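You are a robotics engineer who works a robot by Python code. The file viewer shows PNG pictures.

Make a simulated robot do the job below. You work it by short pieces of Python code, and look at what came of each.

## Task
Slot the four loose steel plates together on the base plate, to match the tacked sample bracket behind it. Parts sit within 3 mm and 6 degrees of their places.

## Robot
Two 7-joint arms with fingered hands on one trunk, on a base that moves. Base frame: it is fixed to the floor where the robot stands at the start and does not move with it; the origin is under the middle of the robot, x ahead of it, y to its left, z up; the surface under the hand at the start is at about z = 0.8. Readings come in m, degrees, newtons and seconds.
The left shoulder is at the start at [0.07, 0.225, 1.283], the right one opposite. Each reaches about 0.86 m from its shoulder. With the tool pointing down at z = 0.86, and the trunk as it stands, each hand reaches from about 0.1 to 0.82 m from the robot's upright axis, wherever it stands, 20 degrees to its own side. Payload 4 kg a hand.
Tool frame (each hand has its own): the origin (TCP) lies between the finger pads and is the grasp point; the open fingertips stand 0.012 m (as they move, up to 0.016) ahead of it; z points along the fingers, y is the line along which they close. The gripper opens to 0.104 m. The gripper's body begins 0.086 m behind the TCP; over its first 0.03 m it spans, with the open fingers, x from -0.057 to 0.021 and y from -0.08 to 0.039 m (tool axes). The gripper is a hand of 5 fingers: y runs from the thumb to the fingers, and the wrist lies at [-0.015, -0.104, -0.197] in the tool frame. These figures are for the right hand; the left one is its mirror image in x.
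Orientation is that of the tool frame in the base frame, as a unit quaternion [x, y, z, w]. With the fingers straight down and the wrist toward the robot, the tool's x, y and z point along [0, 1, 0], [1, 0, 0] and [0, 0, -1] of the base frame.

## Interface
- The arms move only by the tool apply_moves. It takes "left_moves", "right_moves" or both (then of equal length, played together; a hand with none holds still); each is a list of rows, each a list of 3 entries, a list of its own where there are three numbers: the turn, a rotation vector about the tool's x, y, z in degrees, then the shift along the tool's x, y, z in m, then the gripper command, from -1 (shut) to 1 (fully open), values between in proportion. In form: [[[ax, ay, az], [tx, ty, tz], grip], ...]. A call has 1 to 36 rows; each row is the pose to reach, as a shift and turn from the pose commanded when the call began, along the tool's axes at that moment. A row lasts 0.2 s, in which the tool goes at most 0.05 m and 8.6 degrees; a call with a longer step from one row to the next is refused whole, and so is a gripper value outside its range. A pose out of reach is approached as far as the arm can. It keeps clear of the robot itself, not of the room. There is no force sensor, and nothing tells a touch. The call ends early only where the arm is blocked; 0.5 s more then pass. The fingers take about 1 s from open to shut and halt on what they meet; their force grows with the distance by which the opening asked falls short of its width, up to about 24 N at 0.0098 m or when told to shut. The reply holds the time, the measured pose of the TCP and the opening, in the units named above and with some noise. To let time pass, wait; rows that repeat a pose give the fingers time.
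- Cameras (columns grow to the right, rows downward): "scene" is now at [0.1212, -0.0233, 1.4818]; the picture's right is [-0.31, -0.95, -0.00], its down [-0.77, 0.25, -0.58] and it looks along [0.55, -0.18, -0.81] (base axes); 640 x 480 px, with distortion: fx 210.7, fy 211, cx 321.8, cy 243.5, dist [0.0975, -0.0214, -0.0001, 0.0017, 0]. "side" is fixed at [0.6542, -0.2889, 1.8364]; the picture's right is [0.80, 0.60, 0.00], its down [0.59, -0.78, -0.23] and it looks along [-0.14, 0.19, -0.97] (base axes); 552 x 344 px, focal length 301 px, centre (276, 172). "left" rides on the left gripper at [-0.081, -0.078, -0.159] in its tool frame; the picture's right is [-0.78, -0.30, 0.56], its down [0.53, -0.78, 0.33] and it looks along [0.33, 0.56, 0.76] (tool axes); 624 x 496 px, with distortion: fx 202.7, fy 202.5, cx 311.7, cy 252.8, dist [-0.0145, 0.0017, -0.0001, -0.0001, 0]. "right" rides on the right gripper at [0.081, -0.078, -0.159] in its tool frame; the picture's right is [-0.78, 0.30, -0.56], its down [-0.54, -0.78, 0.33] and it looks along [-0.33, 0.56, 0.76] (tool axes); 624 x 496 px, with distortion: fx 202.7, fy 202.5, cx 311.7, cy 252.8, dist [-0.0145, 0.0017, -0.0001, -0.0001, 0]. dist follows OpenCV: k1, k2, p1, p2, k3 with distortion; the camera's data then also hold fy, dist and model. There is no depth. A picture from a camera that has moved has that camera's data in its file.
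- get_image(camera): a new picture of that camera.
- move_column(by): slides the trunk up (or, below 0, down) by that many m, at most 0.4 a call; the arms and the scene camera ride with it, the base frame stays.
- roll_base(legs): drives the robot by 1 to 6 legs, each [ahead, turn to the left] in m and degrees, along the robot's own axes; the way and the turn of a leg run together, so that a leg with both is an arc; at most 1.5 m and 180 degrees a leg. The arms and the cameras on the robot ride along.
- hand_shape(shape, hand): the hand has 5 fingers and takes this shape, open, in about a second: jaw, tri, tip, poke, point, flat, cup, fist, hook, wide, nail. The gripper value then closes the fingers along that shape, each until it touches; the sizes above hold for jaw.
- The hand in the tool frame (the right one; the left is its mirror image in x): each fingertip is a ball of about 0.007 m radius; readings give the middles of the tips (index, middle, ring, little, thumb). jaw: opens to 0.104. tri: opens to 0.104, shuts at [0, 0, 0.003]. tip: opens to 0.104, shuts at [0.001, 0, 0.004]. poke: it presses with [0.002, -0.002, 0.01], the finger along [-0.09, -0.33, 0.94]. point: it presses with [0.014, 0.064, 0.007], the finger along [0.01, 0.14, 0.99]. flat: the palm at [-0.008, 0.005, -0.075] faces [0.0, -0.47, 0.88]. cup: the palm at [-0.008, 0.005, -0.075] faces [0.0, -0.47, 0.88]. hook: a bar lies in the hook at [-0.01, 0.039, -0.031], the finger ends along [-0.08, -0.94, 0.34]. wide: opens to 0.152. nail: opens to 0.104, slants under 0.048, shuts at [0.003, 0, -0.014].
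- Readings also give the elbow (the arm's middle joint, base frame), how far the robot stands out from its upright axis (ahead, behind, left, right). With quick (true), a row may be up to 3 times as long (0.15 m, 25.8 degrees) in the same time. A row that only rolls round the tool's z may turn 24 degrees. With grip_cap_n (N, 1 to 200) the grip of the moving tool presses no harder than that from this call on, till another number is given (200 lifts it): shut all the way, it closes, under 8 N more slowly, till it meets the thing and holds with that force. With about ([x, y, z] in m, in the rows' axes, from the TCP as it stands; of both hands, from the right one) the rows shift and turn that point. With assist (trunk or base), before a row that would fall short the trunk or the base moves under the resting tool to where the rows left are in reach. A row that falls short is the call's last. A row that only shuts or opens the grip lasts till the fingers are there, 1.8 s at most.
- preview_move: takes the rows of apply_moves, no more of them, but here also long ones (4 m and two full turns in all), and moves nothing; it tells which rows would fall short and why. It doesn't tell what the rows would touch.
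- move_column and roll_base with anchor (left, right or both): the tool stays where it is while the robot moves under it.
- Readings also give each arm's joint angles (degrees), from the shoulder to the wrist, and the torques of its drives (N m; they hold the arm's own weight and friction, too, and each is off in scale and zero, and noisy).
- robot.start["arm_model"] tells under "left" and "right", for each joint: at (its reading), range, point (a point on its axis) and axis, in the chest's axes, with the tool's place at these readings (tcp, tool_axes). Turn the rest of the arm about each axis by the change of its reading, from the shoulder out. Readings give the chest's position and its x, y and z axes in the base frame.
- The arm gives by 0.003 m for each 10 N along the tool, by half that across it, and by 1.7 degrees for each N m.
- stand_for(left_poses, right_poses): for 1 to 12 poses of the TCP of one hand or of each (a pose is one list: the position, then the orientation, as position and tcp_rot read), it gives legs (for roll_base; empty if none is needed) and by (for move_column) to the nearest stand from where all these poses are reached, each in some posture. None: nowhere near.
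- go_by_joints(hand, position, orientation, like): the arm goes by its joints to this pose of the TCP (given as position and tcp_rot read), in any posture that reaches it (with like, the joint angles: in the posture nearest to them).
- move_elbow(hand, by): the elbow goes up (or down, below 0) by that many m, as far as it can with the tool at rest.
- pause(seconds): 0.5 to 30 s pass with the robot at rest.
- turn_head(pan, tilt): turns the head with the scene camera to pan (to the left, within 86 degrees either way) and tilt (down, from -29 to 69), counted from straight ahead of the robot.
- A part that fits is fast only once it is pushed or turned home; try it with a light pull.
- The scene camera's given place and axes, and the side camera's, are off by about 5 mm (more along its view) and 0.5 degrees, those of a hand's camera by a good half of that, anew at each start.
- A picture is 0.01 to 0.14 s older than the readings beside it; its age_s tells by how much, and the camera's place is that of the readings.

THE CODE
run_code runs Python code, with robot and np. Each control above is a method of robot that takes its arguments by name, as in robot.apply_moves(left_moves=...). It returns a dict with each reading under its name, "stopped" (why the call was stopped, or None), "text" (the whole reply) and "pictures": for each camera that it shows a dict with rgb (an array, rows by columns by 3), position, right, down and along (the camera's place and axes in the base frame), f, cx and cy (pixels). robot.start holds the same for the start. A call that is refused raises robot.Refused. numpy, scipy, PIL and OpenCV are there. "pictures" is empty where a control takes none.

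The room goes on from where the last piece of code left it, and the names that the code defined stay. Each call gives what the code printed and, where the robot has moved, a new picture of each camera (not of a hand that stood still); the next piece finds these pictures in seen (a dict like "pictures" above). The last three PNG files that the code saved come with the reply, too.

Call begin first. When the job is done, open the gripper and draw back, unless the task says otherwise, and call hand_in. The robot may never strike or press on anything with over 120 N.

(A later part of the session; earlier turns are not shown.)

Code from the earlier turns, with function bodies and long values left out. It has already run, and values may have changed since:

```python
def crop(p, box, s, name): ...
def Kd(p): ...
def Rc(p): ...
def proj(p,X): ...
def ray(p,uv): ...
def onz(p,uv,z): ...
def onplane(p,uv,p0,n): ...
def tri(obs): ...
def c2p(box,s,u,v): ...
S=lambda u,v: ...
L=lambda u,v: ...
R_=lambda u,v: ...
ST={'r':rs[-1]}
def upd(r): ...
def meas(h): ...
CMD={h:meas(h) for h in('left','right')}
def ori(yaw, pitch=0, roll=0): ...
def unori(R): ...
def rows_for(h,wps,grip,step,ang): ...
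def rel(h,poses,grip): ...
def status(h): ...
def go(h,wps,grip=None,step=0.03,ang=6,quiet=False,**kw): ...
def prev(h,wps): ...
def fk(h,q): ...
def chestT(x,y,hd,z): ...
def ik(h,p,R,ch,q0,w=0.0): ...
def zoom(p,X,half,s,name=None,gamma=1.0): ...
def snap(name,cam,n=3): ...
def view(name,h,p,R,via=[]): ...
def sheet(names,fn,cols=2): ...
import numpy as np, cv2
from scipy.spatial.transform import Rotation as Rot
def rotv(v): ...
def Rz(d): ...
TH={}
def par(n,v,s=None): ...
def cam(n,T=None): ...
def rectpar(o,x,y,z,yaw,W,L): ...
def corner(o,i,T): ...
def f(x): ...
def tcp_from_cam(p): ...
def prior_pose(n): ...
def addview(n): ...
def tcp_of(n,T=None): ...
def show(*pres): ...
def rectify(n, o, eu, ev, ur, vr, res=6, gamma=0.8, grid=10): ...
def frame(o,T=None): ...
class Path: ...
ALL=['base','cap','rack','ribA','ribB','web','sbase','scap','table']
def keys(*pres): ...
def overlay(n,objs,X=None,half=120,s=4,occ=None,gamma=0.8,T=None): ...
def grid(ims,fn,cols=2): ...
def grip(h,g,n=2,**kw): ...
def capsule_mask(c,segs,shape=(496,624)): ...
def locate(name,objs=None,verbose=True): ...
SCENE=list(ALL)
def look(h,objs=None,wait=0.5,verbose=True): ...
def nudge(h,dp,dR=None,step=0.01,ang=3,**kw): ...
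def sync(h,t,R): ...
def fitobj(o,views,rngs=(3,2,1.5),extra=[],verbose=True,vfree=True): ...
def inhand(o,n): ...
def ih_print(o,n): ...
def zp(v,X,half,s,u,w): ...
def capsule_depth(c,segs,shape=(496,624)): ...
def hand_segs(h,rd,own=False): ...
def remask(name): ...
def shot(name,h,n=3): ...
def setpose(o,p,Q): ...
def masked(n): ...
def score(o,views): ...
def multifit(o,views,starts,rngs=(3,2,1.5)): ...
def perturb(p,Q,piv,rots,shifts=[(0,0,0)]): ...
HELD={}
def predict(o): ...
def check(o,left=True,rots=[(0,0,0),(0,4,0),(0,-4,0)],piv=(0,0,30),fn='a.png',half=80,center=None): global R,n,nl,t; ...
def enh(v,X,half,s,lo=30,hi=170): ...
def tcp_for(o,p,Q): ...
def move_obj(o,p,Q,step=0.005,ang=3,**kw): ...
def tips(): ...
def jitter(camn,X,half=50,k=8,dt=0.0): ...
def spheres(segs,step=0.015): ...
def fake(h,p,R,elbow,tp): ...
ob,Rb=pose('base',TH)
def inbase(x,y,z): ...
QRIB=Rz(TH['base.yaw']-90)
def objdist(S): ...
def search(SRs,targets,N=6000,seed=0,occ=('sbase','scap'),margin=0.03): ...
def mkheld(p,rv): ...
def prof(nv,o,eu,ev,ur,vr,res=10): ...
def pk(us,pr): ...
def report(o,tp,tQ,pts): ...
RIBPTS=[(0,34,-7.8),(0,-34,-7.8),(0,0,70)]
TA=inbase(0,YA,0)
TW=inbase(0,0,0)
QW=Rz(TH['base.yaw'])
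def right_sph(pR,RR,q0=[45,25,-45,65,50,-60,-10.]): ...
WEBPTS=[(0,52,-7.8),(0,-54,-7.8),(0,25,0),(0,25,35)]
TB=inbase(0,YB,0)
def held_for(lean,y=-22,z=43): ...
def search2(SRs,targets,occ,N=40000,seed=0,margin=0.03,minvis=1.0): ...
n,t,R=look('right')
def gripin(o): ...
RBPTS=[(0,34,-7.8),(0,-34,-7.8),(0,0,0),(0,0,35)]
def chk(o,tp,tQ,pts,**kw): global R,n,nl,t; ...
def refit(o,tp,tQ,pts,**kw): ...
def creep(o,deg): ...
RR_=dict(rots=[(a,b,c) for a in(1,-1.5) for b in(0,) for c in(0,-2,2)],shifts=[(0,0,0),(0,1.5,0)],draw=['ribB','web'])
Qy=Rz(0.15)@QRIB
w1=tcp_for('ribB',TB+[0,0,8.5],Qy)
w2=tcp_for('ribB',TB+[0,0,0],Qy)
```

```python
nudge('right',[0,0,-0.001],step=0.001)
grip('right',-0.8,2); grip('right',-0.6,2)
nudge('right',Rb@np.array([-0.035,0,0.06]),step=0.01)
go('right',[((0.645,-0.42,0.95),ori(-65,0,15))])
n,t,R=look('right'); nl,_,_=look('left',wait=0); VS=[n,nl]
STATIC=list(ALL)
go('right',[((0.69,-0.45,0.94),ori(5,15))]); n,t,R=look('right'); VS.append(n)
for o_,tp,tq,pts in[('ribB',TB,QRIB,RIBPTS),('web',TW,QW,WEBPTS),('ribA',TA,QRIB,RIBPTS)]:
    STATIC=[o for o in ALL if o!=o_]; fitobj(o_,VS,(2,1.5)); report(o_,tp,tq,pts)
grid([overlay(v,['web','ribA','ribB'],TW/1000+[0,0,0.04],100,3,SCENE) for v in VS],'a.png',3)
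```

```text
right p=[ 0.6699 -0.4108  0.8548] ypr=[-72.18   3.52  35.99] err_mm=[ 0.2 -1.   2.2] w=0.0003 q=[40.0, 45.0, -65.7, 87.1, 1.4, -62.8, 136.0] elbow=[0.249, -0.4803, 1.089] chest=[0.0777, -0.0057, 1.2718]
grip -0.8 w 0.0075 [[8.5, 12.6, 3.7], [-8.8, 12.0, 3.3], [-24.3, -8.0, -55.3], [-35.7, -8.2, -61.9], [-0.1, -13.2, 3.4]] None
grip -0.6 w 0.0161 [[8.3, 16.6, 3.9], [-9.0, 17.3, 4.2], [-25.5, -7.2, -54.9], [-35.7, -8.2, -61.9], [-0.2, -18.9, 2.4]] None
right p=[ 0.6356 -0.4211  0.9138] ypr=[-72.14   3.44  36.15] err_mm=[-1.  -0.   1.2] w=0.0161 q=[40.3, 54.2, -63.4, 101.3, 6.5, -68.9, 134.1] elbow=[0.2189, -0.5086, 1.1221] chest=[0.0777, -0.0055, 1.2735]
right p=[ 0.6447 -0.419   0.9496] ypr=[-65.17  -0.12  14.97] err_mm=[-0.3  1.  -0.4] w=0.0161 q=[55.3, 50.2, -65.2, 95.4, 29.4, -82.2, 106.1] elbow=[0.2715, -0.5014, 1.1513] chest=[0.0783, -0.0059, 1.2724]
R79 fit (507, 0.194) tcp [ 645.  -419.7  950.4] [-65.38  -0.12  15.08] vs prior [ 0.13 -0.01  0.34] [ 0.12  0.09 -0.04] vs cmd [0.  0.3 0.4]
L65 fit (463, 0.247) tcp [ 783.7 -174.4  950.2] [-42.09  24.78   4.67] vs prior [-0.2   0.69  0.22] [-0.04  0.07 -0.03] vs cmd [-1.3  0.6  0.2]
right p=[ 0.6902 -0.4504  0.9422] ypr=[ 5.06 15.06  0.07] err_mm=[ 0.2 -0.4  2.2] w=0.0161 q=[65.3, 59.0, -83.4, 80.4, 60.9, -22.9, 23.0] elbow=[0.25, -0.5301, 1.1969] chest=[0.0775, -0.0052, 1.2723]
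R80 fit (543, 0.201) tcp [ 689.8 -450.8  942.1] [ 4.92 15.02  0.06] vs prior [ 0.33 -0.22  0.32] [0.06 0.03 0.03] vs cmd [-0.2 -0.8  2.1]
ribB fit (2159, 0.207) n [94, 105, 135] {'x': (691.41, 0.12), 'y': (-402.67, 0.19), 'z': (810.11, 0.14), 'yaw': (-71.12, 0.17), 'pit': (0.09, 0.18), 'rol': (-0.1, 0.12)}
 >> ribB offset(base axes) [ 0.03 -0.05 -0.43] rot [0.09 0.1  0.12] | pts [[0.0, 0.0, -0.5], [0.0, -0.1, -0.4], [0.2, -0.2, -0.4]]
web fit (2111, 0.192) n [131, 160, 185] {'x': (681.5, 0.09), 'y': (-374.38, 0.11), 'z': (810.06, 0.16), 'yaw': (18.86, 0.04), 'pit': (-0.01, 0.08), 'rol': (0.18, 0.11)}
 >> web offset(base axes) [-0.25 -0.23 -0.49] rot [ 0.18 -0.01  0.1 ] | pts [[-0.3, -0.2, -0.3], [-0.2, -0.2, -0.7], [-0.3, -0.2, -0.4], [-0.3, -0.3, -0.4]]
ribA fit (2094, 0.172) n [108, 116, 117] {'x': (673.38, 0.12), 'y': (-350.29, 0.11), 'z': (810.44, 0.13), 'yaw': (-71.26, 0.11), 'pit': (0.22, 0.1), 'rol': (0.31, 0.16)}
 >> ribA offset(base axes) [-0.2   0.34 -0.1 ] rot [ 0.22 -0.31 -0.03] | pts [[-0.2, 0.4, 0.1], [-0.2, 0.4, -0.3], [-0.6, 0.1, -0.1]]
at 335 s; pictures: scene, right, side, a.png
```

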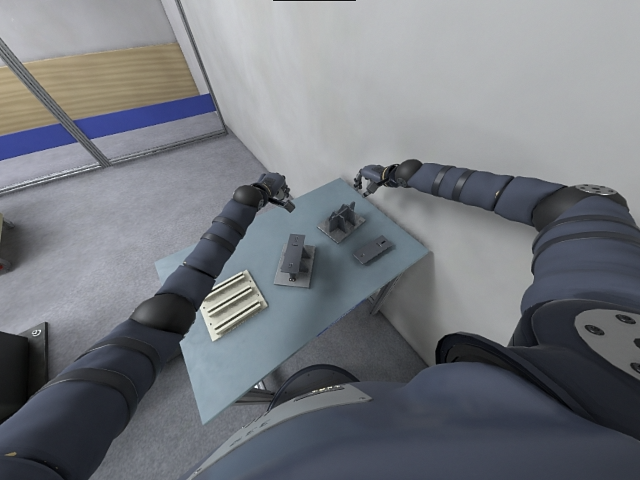

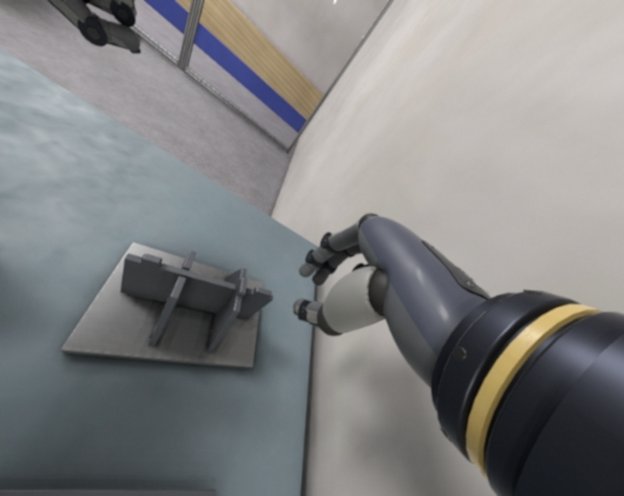

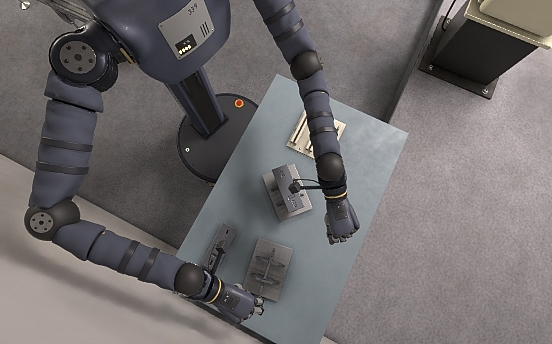

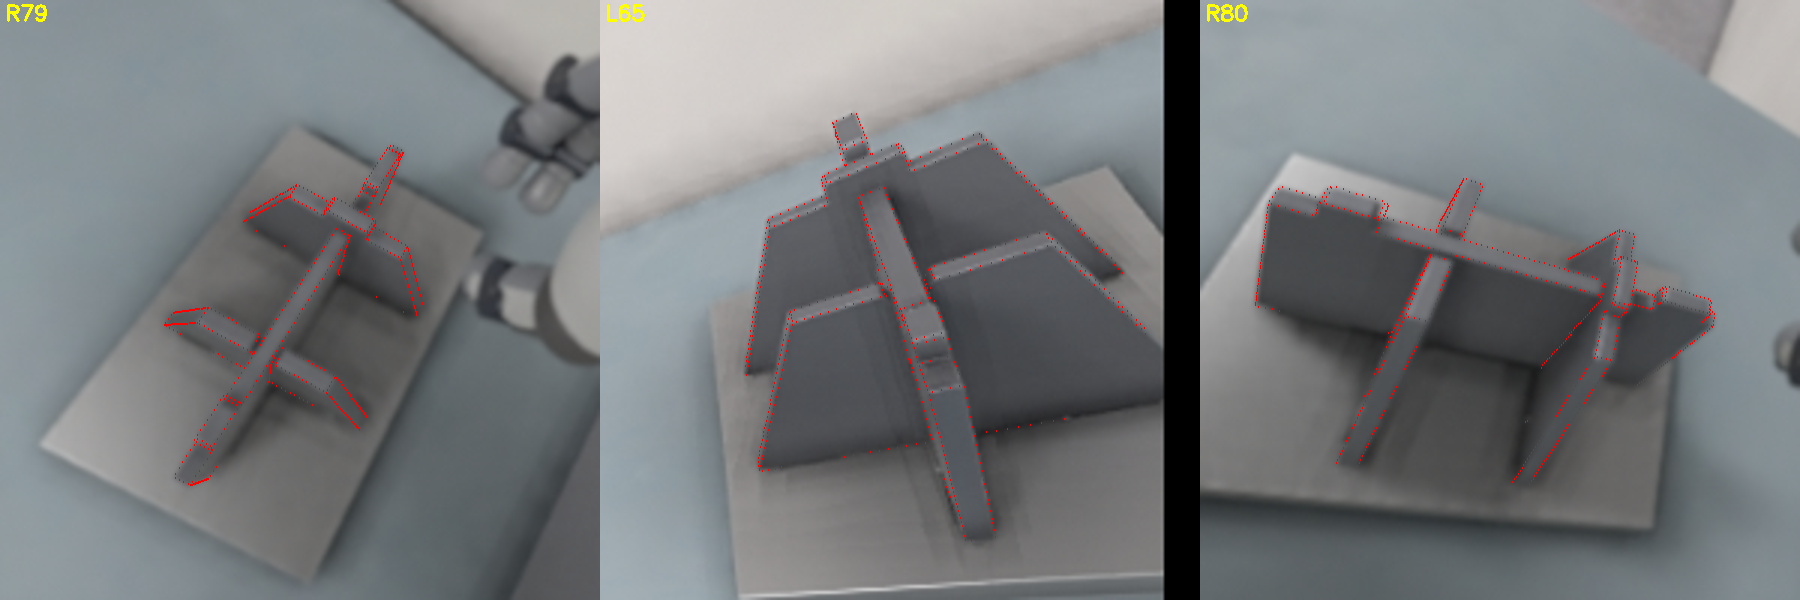

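```python
STATIC=[o for o in ALL if o!='cap']
go('right',[((0.60,-0.42,0.95),ori(10,5))])
r=upd(robot.move_elbow(hand='right',by=-0.14)); print(status('right'))
oC,RC=pose('cap',TH); yaw=TH['cap.yaw']; ex=Rz(yaw)[:,1]; ey=Rz(yaw)[:,0]; gp=oC/1000+ex*0.0009
grip('right',0.45,3)
go('right',[((gp[0],gp[1],0.90),ori(yaw))])
wp=[((0.70,-0.22,0.97),ori(-65,35))]; print(prev('left',wp)[:100]); go('left',wp)
n,t,R=look('right'); nl,_,_=look('left',wait=0)
par('cap.pit',0,1); par('cap.rol',0,1)
fitobj('cap',[n,nl,'R2','R7','R8','L7'],(2,1.5),extra=['cap.W','cap.L'][:0])
grid([enh(n,oC/1000,110,4,20,200),enh(nl,oC/1000,88,5,20,200),enh('R45',oC/1000,70,6,20,200),enh('R43',oC/1000,70,6,20,200)],'a.png')
```

```text
right p=[ 0.5972 -0.4177  0.9495] ypr=[ 9.91  5.03 -0.11] err_mm=[-2.8  2.3 -0.5] w=0.0161 q=[67.7, 69.4, -85.9, 99.8, 62.9, -34.7, 23.7] elbow=[0.1969, -0.556, 1.2236] chest=[0.0777, -0.006, 1.2716]
right p=[ 0.5985 -0.4195  0.9487] ypr=[9.99 5.05 0.05] err_mm=[-1.5  0.5 -1.3] w=0.0161 q=[22.1, 51.0, -19.6, 99.3, 53.7, -59.9, 2.4] elbow=[0.1768, -0.5038, 1.0836] chest=[0.0785, -0.005, 1.2734]
grip 0.45 w 0.0736 [[9.4, 45.9, 3.8], [-9.5, 44.0, 3.4], [-25.5, -7.2, -54.9], [-35.7, -8.2, -61.9], [0.3, -45.4, 3.1]] None
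right p=[ 0.5114 -0.4094  0.8995] ypr=[ 9.98  0.12 -0.5 ] err_mm=[-1.1  2.9 -0.5] w=0.0737 q=[3.9, 58.5, -15.6, 110.5, 50.8, -54.9, 9.4] elbow=[0.1074, -0.5179, 1.0961] chest=[0.0788, -0.0052, 1.2734]
every row is in reach
left fingertips at the last pose, as now bent (base frame): [[0.68, -0.188, 1.
left p=[ 0.7019 -0.2198  0.9688] ypr=[-64.84  35.12   0.16] err_mm=[ 1.9  0.2 -1.2] w=0.0002 q=[49.1, 9.2, -57.5, 68.5, 70.6, -23.9, -28.2] elbow=[0.4362, 0.2036, 1.0673] chest=[0.0784, -0.0053, 1.2734]
R81 fit (437, 0.243) tcp [ 510.9 -410.   899. ] [ 9.94  0.19 -0.38] vs prior [ 0.22 -1.02  0.24] [ 0.03 -0.03  0.03] vs cmd [-1.6  2.3 -1. ]
L66 fit (548, 0.186) tcp [ 701.5 -219.2  968.5] [-64.75  34.99  -0.21] vs prior [ 0.08 -0.28  0.75] [-0.02  0.06 -0.04] vs cmd [ 1.5  0.8 -1.5]
cap fit (3687, 0.189) n [62, 84, 151, 173, 196, 92] {'x': (512.73, 0.07), 'y': (-413.15, 0.09), 'z': (820.36, 0.12), 'yaw': (10.21, 0.04), 'W': (53.75, 0.07), 'L': (150.0, 0.11), 'pit': (0.29, 0.27), 'rol': (-0.08, 0.09)}
at 343 s; pictures: scene, right, left, side, a.png
```

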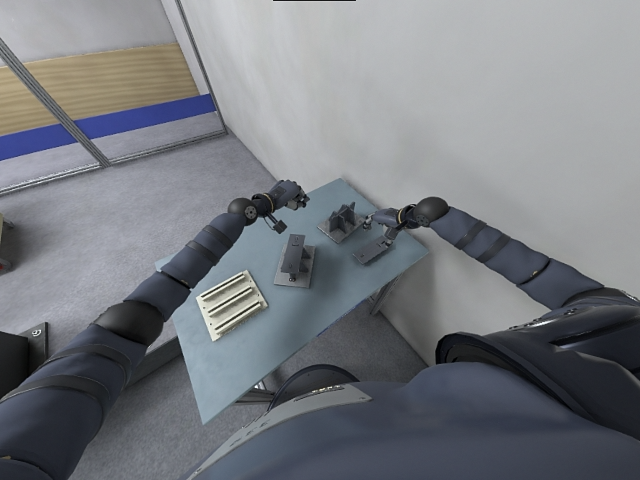

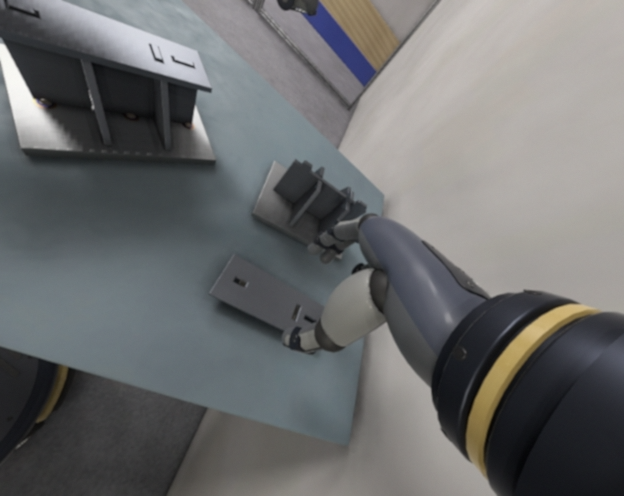

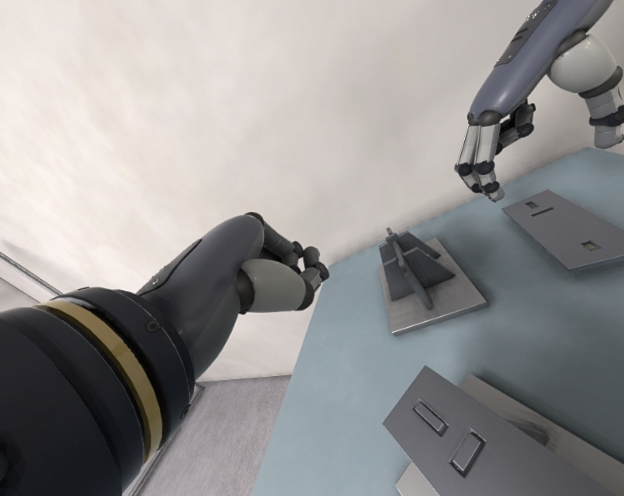

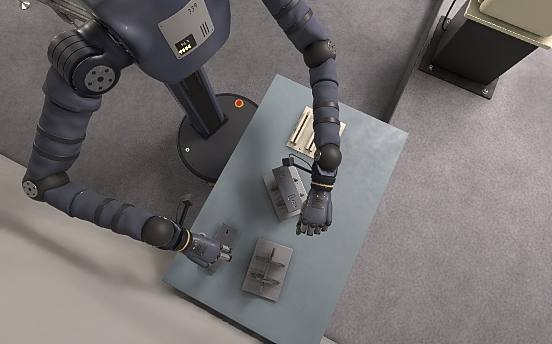

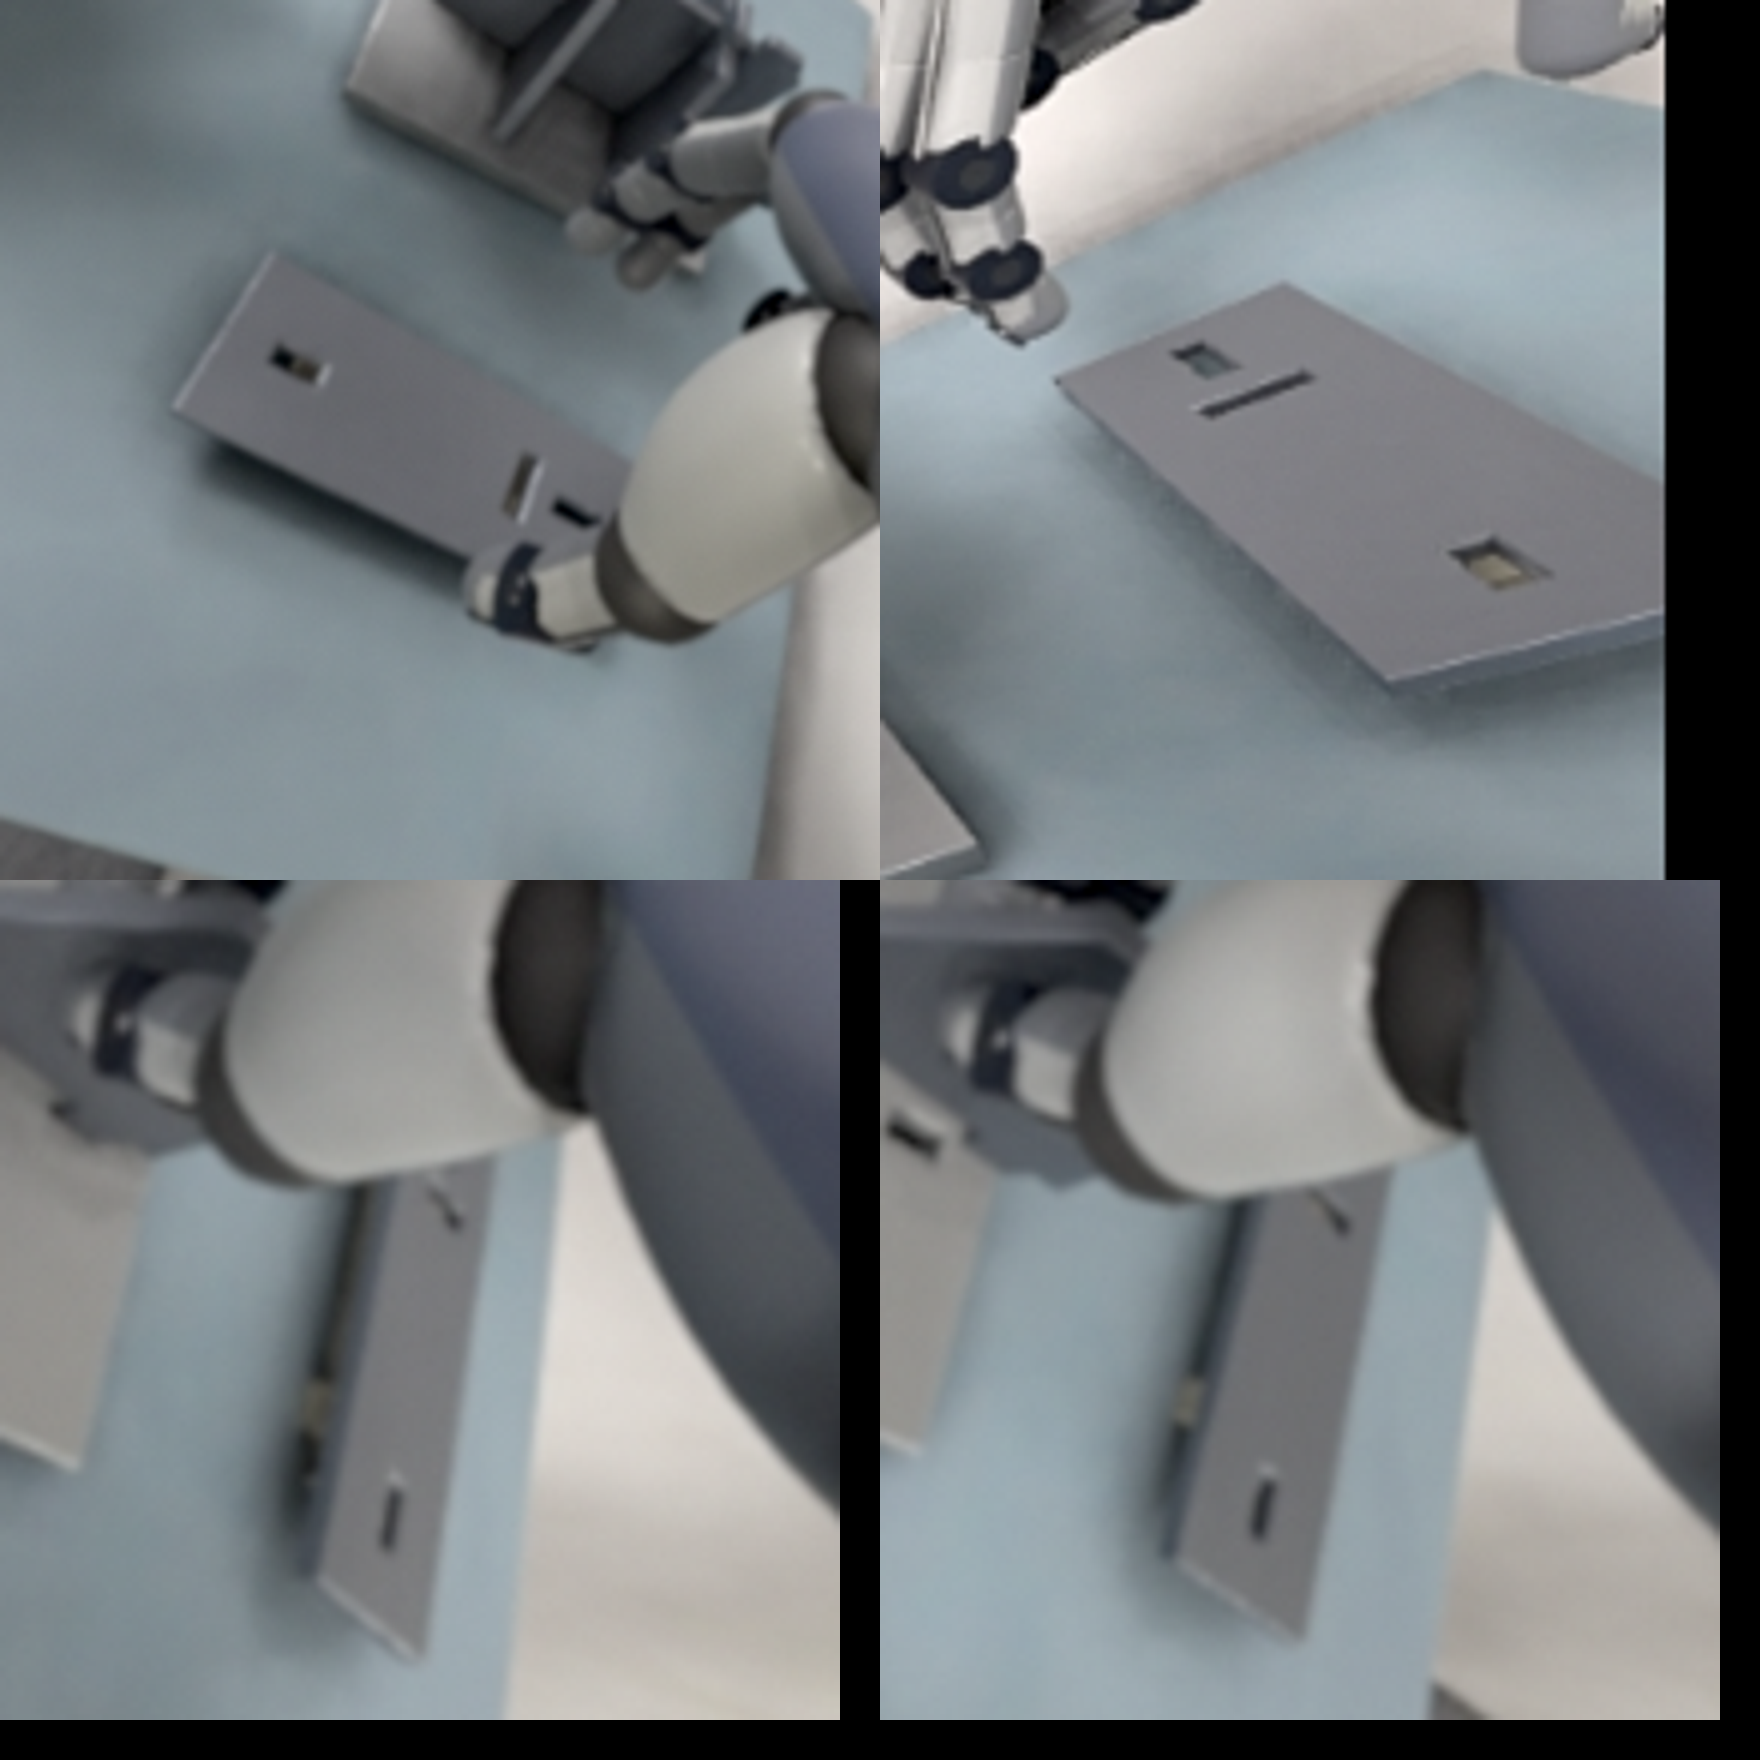

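```python
go('left',[((0.68,-0.23,0.96),ori(-78,38))])
oC,RC=pose('cap',TH); yaw=10.2; gp=oC/1000+ex*0.0009; RG=ori(yaw)
sync('right',t,R); grip('right',0.3,2)
go('right',[((gp[0],gp[1],0.835),RG)],step=0.015)
n,t,R=look('right'); sync('right',t,R)
go('right',[((gp[0],gp[1],0.8205),RG)],step=0.004)
n,t,R=look('right'); nl,_,_=look('left',wait=0); print('tcp in cap frame',(t*1000-oC)@Rz(yaw)); tips()
def marktips(v,X,half,s):
    a=enh(v,X,half,s,20,200).copy(); c=cam(v); c0=proj(c,X)[0]; b=np.array([int(c0[0]-half),int(c0[1]-half)])
    for tp in np.array(ST['r']['right_fingertips'])[[0,1,4]]:
        W=t+R.apply(tp); u=(proj(c,W)[0]-b+0.5)*s; rr=np.linalg.norm(proj(c,W+0.007*c['down'])[0]-proj(c,W)[0])*s
        cv2.circle(a,(int(u[0]),int(u[1])),int(rr),(255,0,0),1)
    return a
grid([marktips(n,t,80,5),marktips(nl,t,80,5)],'a.png')
```

```text
left p=[ 0.6809 -0.2309  0.959 ] ypr=[-78.15  38.05   0.16] err_mm=[ 0.9 -0.9 -1. ] w=0.0002 q=[47.6, 5.5, -51.0, 59.9, 99.4, -35.3, -65.5] elbow=[0.43, 0.188, 1.0619] chest=[0.0786, -0.0053, 1.2734]
grip 0.3 w 0.0671 [[8.5, 41.3, 3.5], [-8.8, 40.6, 4.3], [-25.5, -7.2, -54.9], [-35.7, -8.2, -61.9], [0.3, -42.3, 2.8]] None
right p=[ 0.514  -0.415   0.8357] ypr=[10.3  -0.23  0.1 ] err_mm=[ 1.4 -2.7  0.7] w=0.0671 q=[3.4, 53.6, -19.5, 101.5, 49.1, -47.9, 3.6] elbow=[0.1089, -0.5044, 1.074] chest=[0.0786, -0.0053, 1.2734]
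R82 fit (435, 0.234) tcp [ 513.9 -414.3  835.8] [10.15  0.01  0.02] vs prior [ 0.02  0.11 -0.78] [ 0.01  0.01 -0.  ] vs cmd [ 1.3 -2.1  0.8]
right p=[ 0.5117 -0.4114  0.8212] ypr=[10.39 -0.    0.  ] err_mm=[-0.9  0.9  0.7] w=0.0671 q=[2.9, 52.2, -20.4, 100.0, 47.9, -46.4, 3.1] elbow=[0.1092, -0.4951, 1.068] chest=[0.0784, -0.0052, 1.2734]
R83 fit (444, 0.255) tcp [ 512.5 -411.5  820.7] [10.17  0.    0.08] vs prior [ 0.08  0.43 -0.86] [ 0.05  0.04 -0.01] vs cmd [-0.   0.8  0.2]
L67 fit (495, 0.212) tcp [ 681.3 -229.3  959.1] [-77.99  37.96  -0.13] vs prior [0.26 0.72 0.51] [-0.11  0.09 -0.01] vs cmd [ 1.3  0.7 -0.9]
tcp in cap frame [0.1126 1.6481 0.3404]
tips [[8.5, 41.3, 3.5], [-8.8, 40.6, 4.3], [-25.5, -7.2, -54.9], [-35.7, -8.2, -61.9], [0.3, -42.3, 2.8]] 0.0671 t 348.5
at 349 s; pictures: scene, right, left, side, a.png
```

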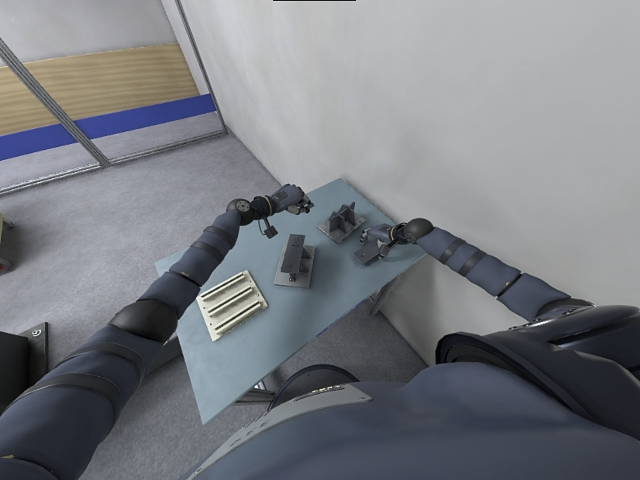

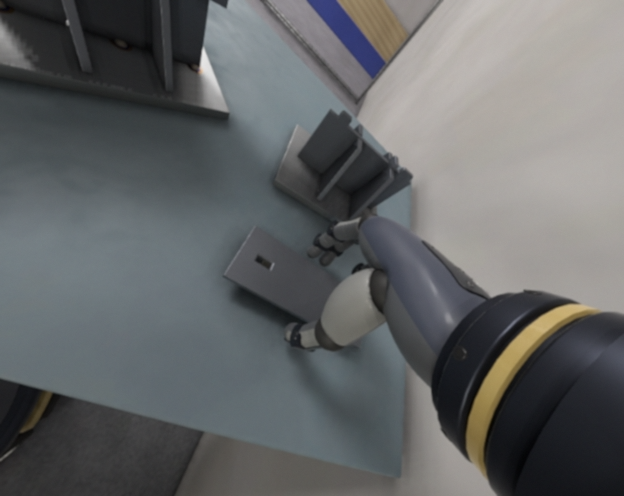

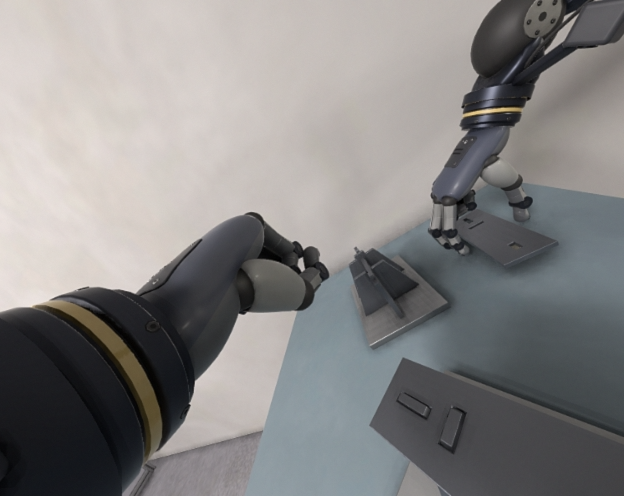

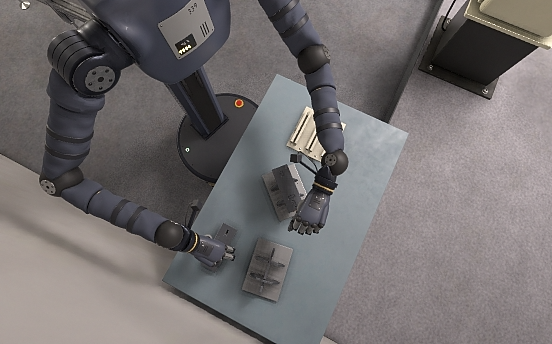

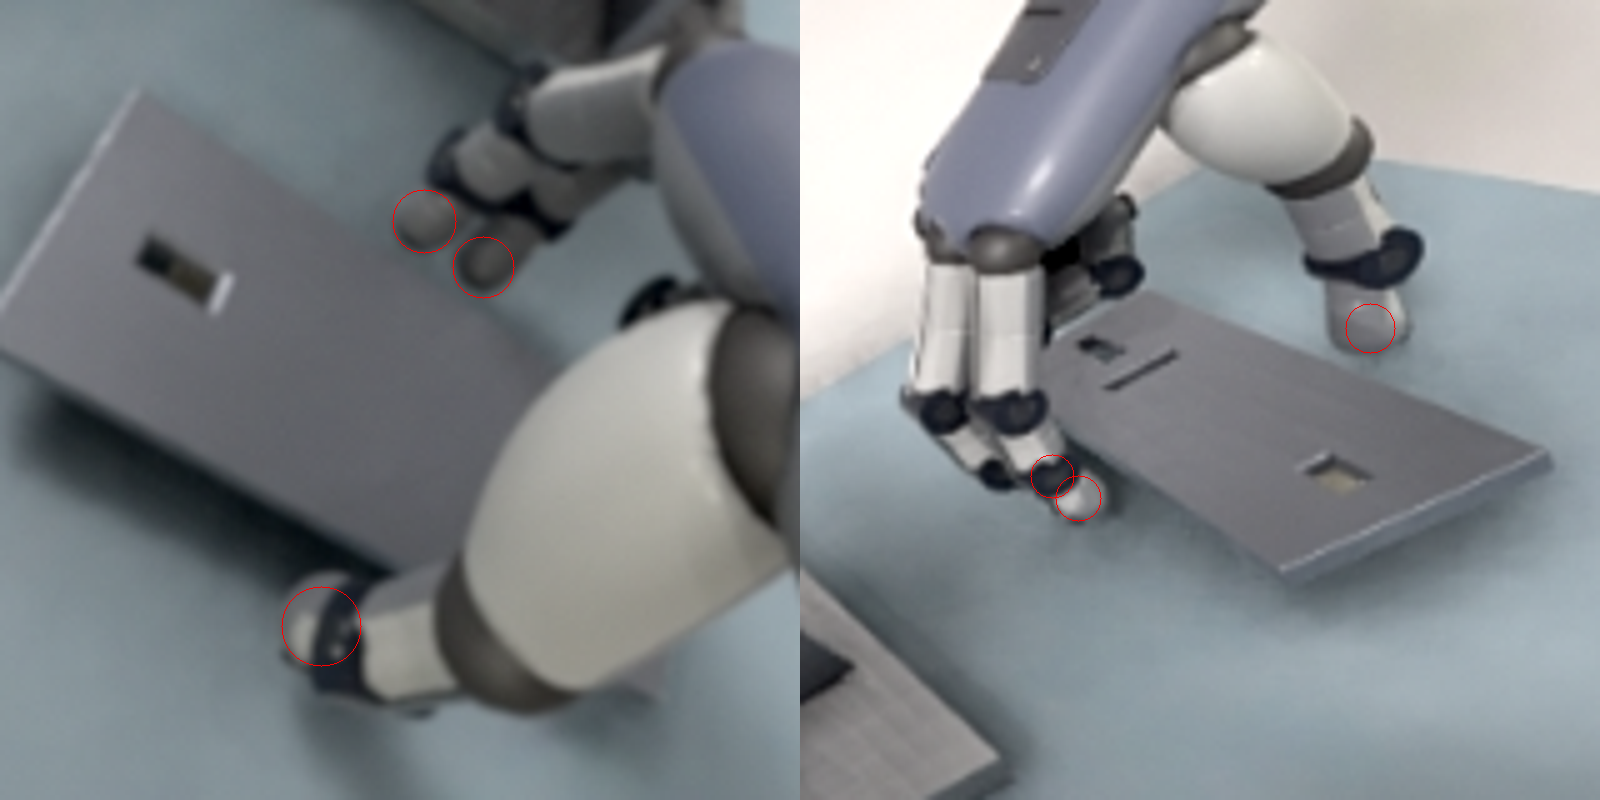

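```python
nudge('right',-ex*0.0007+[0,0,-0.0005],step=0.002)
grip('right',0.12,2,grip_cap_n=12); grip('right',-1,4)
n,t,R=look('right'); HELD['cap']=inhand('cap',n); ih_print('cap',n); tips()
CAPPTS=[(0,51.3,-6),(0,-54.3,-6),(10,-30,-6),(-10,-30,-6)]
nudge('right',[0,0,0.007],step=0.002)
_keys=keys
def keys(*pres): return [k for k in _keys(*pres) if k not in('cap.W','cap.L')]
e,rv=chk('cap',oC,Rz(yaw),CAPPTS,rots=[(0,0,0),(2,0,0),(-2,0,0),(0,2,0),(0,-2,0)],shifts=[(0,0,0),(0,0,-2)],dz=0,half=90)
```

```text
right p=[ 0.5139 -0.4137  0.8207] ypr=[10.14 -0.    0.  ] err_mm=[ 1.2 -0.7  0.7] w=0.0671 q=[3.1, 52.3, -20.4, 99.7, 48.2, -46.3, 2.8] elbow=[0.1092, -0.4951, 1.068] chest=[0.0785, -0.0052, 1.2734]
grip 0.12 w 0.0575 [[9.1, 36.5, 4.1], [-9.8, 35.7, 4.0], [-25.0, -6.8, -56.7], [-35.7, -8.2, -61.9], [-0.8, -37.0, 3.3]] None
grip -1 w 0.0485 [[7.8, 31.6, 3.3], [-8.3, 31.0, 4.2], [-25.3, -7.0, -63.1], [-36.0, -7.2, -67.9], [0.3, -33.1, 3.1]] None
R84 fit (438, 0.259) tcp [ 512.6 -412.6  820.3] [10.16  0.02  0.09] vs prior [0.81 0.15 0.03] [ 0.06  0.01 -0.02] vs cmd [-0.1  0.4  0.3]
in hand [-0.57  0.02 -0.06] rot(tool axes) [ 0.31 -0.17 -0.05]
tips [[7.8, 31.6, 3.3], [-8.3, 31.0, 4.2], [-24.6, -6.4, -64.9], [-37.4, -4.8, -71.2], [0.3, -33.1, 3.1]] 0.0485 t 352.1
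right p=[ 0.5122 -0.4118  0.8269] ypr=[10.14 -0.07  0.09] err_mm=[-0.5  1.2 -0.1] w=0.0485 q=[2.9, 52.9, -19.9, 101.0, 48.2, -47.1, 3.6] elbow=[0.1098, -0.4963, 1.0705] chest=[0.0777, -0.0048, 1.2734]
scores [2.14 2.14 2.14 2.14 2.14 2.14]
cap fit (1449, 0.217) n [103, 78] {'x': (512.02, 0.18), 'y': (-413.08, 0.11), 'z': (827.47, 0.17), 'yaw': (10.21, 0.13), 'pit': (-0.31, 0.52), 'rol': (-0.9, 0.15)}
in hand [-0.53 -0.41 -0.15] rot(tool axes) [-0.37 -1.03 -0.02]
tips centre in part frame [ 0.4  0.6 -3.6]
tips [[7.8, 31.6, 3.3], [-8.3, 31.0, 4.2], [-25.1, -3.7, -65.7], [-37.4, -4.8, -71.2], [0.3, -33.1, 3.1]] 0.0485 t 353.9
 >> cap offset(base axes) [-0.65  0.29  7.11] rot [-0.94 -0.17  0.01] | pts [[-0.6, 0.2, 6.3], [-0.6, 0.2, 8.0], [-0.6, 0.2, 7.6], [-0.6, 0.2, 7.5]]
at 354 s; pictures: scene, right, side, a.png
```

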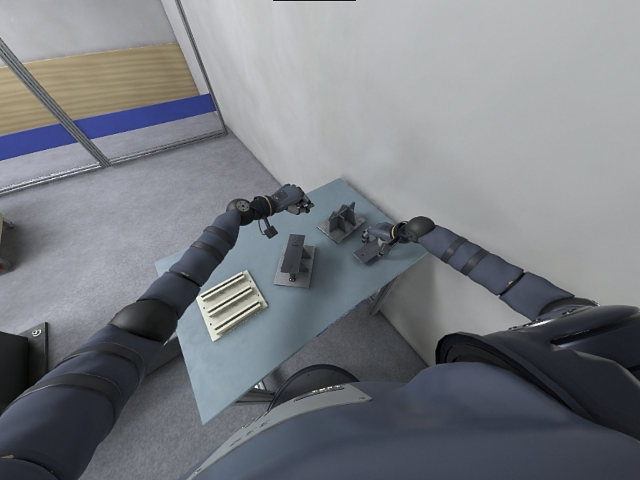

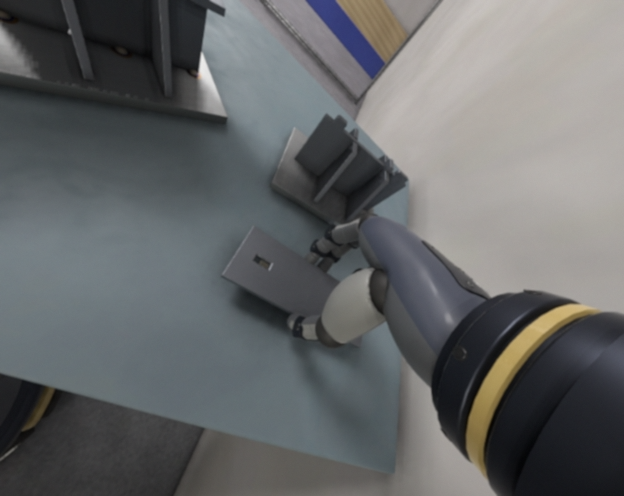

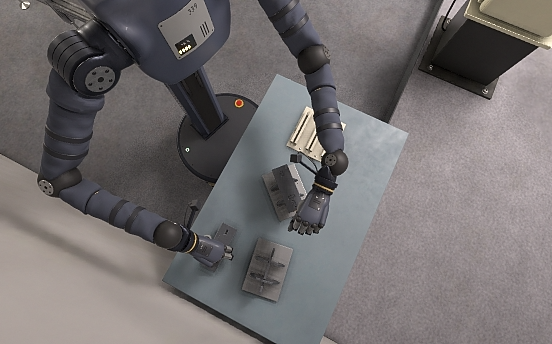

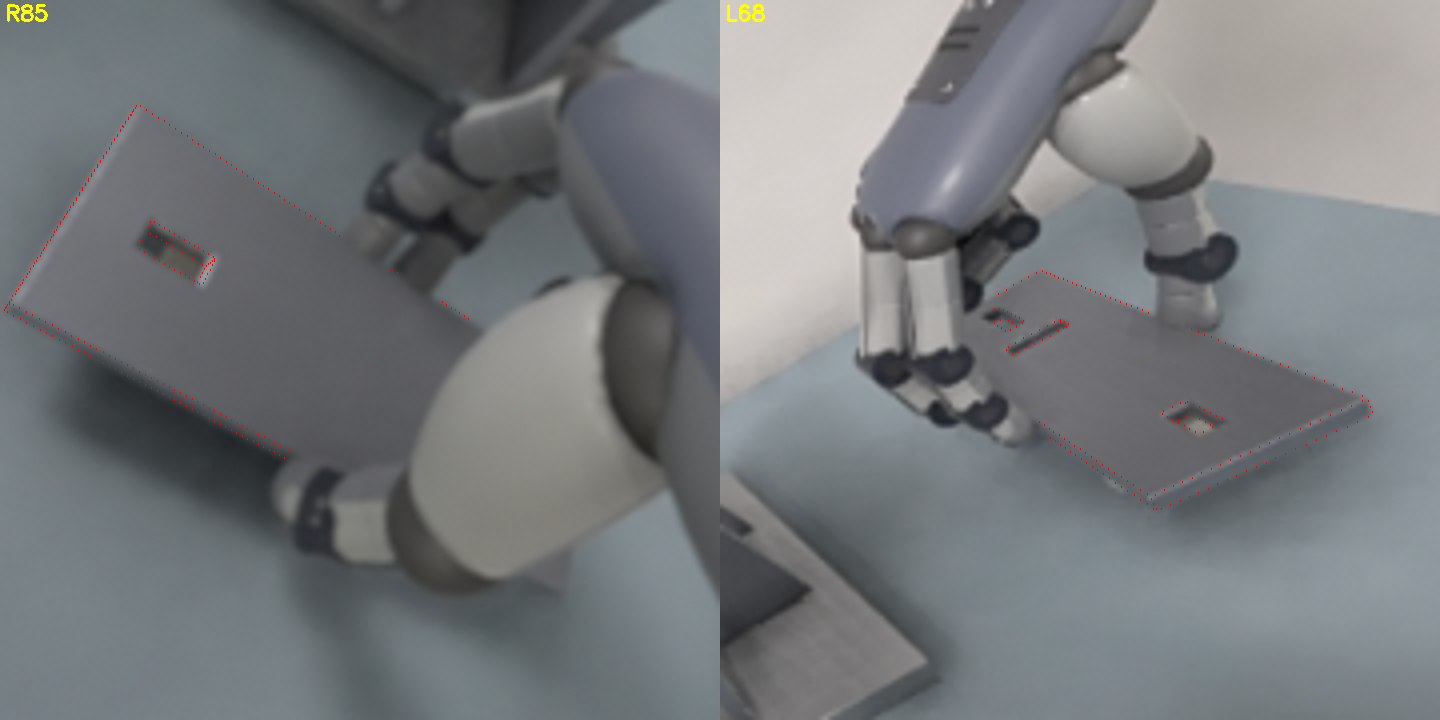

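```python
upd(robot.pause(seconds=5))
CR=dict(rots=[(0,0,0),(1.5,0,0),(-1.5,0,0),(0,0,1),(0,0,-1)],shifts=[(0,0,0),(0,1.5,0),(0,-1.5,0)],dz=0,half=100)
e,rv=chk('cap',oC,Rz(yaw),CAPPTS,**CR)
```

```text
scores [2.14 2.14 2.14 2.14 2.14 2.14]
cap fit (1450, 0.21) n [100, 78] {'x': (511.95, 0.18), 'y': (-413.16, 0.11), 'z': (827.48, 0.18), 'yaw': (9.67, 0.13), 'pit': (-0.59, 0.54), 'rol': (-0.97, 0.16)}
in hand [-0.61 -0.55 -0.12] rot(tool axes) [-0.64 -1.1   0.53]
tips centre in part frame [ 0.5  0.7 -3.6]
tips [[7.8, 31.6, 3.3], [-8.9, 31.4, 4.1], [-25.1, -3.7, -65.7], [-37.4, -4.8, -71.2], [0.3, -33.1, 3.1]] 0.0485 t 359.4
 >> cap offset(base axes) [-0.74  0.24  7.11] rot [-1.05 -0.44 -0.53] | pts [[-0.2, 0.0, 6.2], [-1.2, 0.2, 8.0], [-1.0, 0.1, 7.7], [-1.0, 0.3, 7.5]]
at 359 s; pictures: scene, side, a.png
```

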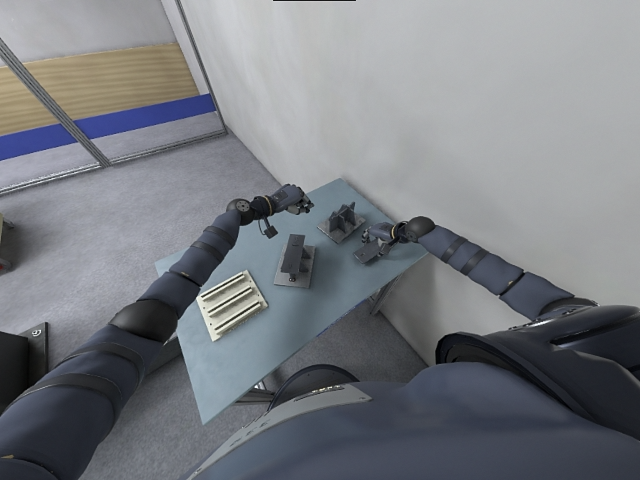

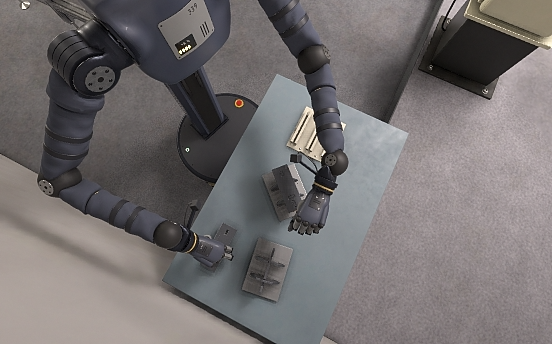

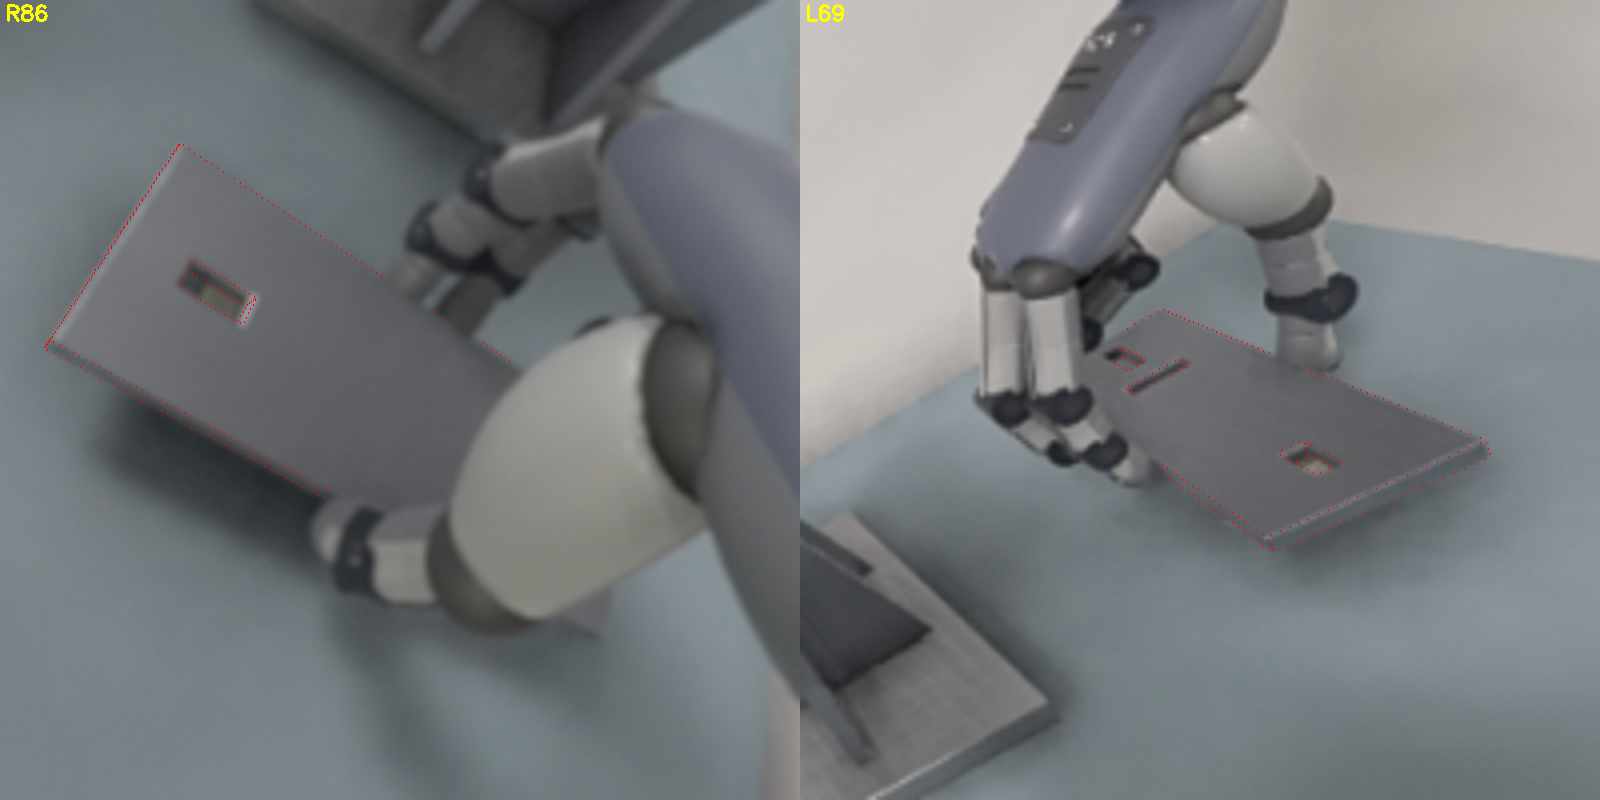

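```python
go('left',[((0.72,-0.2,0.98),ori(-55,30)),((0.78,-0.17,0.95),ori(-46,27,5))])
TC=inbase(-0.15,-0.25,75.7); QC=Rz(TH['base.yaw']+0.03)
sync('right',t,R); p0,R0_=CMD['right']; pH,RH=tcp_for('cap',TC+[0,0,22],QC)
wp=[(np.r_[p0[:2],0.925],R0_),((pH[0],pH[1],0.925),RH),(pH,RH)]; print(prev('right',wp)[:100])
go('right',wp[:1],step=0.012,quiet=True); go('right',wp[1:],step=0.015,ang=3)
e,rv=chk('cap',TC,QC,CAPPTS,**dict(CR,draw=['cap','web','ribB']))
```

```text
left p=[ 0.7809 -0.1695  0.9491] ypr=[-46.    26.88   4.74] err_mm=[ 0.9  0.5 -0.9] w=0.0002 q=[50.1, 5.3, -52.4, 62.2, 27.3, -31.0, 9.5] elbow=[0.4391, 0.1866, 1.0695] chest=[0.0785, -0.0061, 1.2724]
every row is in reach
right fingertips at the last pose, as now bent (base frame): [[0.708, -0.355, 
right p=[ 0.6832 -0.3733  0.9088] ypr=[19.23 -0.8   1.12] err_mm=[1.3 0.3 0.7] w=0.0483 q=[41.3, 34.9, -31.3, 73.1, 55.4, -63.4, -14.3] elbow=[0.2852, -0.445, 1.0751] chest=[0.0788, -0.0059, 1.2724]
scores [2.83 2.82 2.81 2.81 2.81 2.81]
cap fit (1131, 0.226) n [71, 178] {'x': (683.57, 0.09), 'y': (-376.14, 0.15), 'z': (908.15, 0.13), 'yaw': (19.29, 0.05), 'pit': (0.95, 0.32), 'rol': (0.58, 0.08)}
in hand [-1.46 -0.29  0.43] rot(tool axes) [ 0.18 -0.55 -0.15]
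tips centre in part frame [ 0.3  1.5 -3.1]
tips [[8.3, 30.9, 4.2], [-8.0, 30.8, 3.1], [-25.1, -3.7, -65.7], [-37.4, -4.8, -71.2], [0.3, -33.1, 3.1]] 0.0483 t 368.3
 >> cap offset(base axes) [ 1.29 -2.31 21.91] rot [0.57 0.96 0.49] | pts [[0.8, -2.3, 22.4], [1.6, -2.2, 21.4], [1.4, -2.2, 21.4], [1.4, -2.3, 21.8]]
at 368 s; pictures: scene, right, left, side, a.png
```

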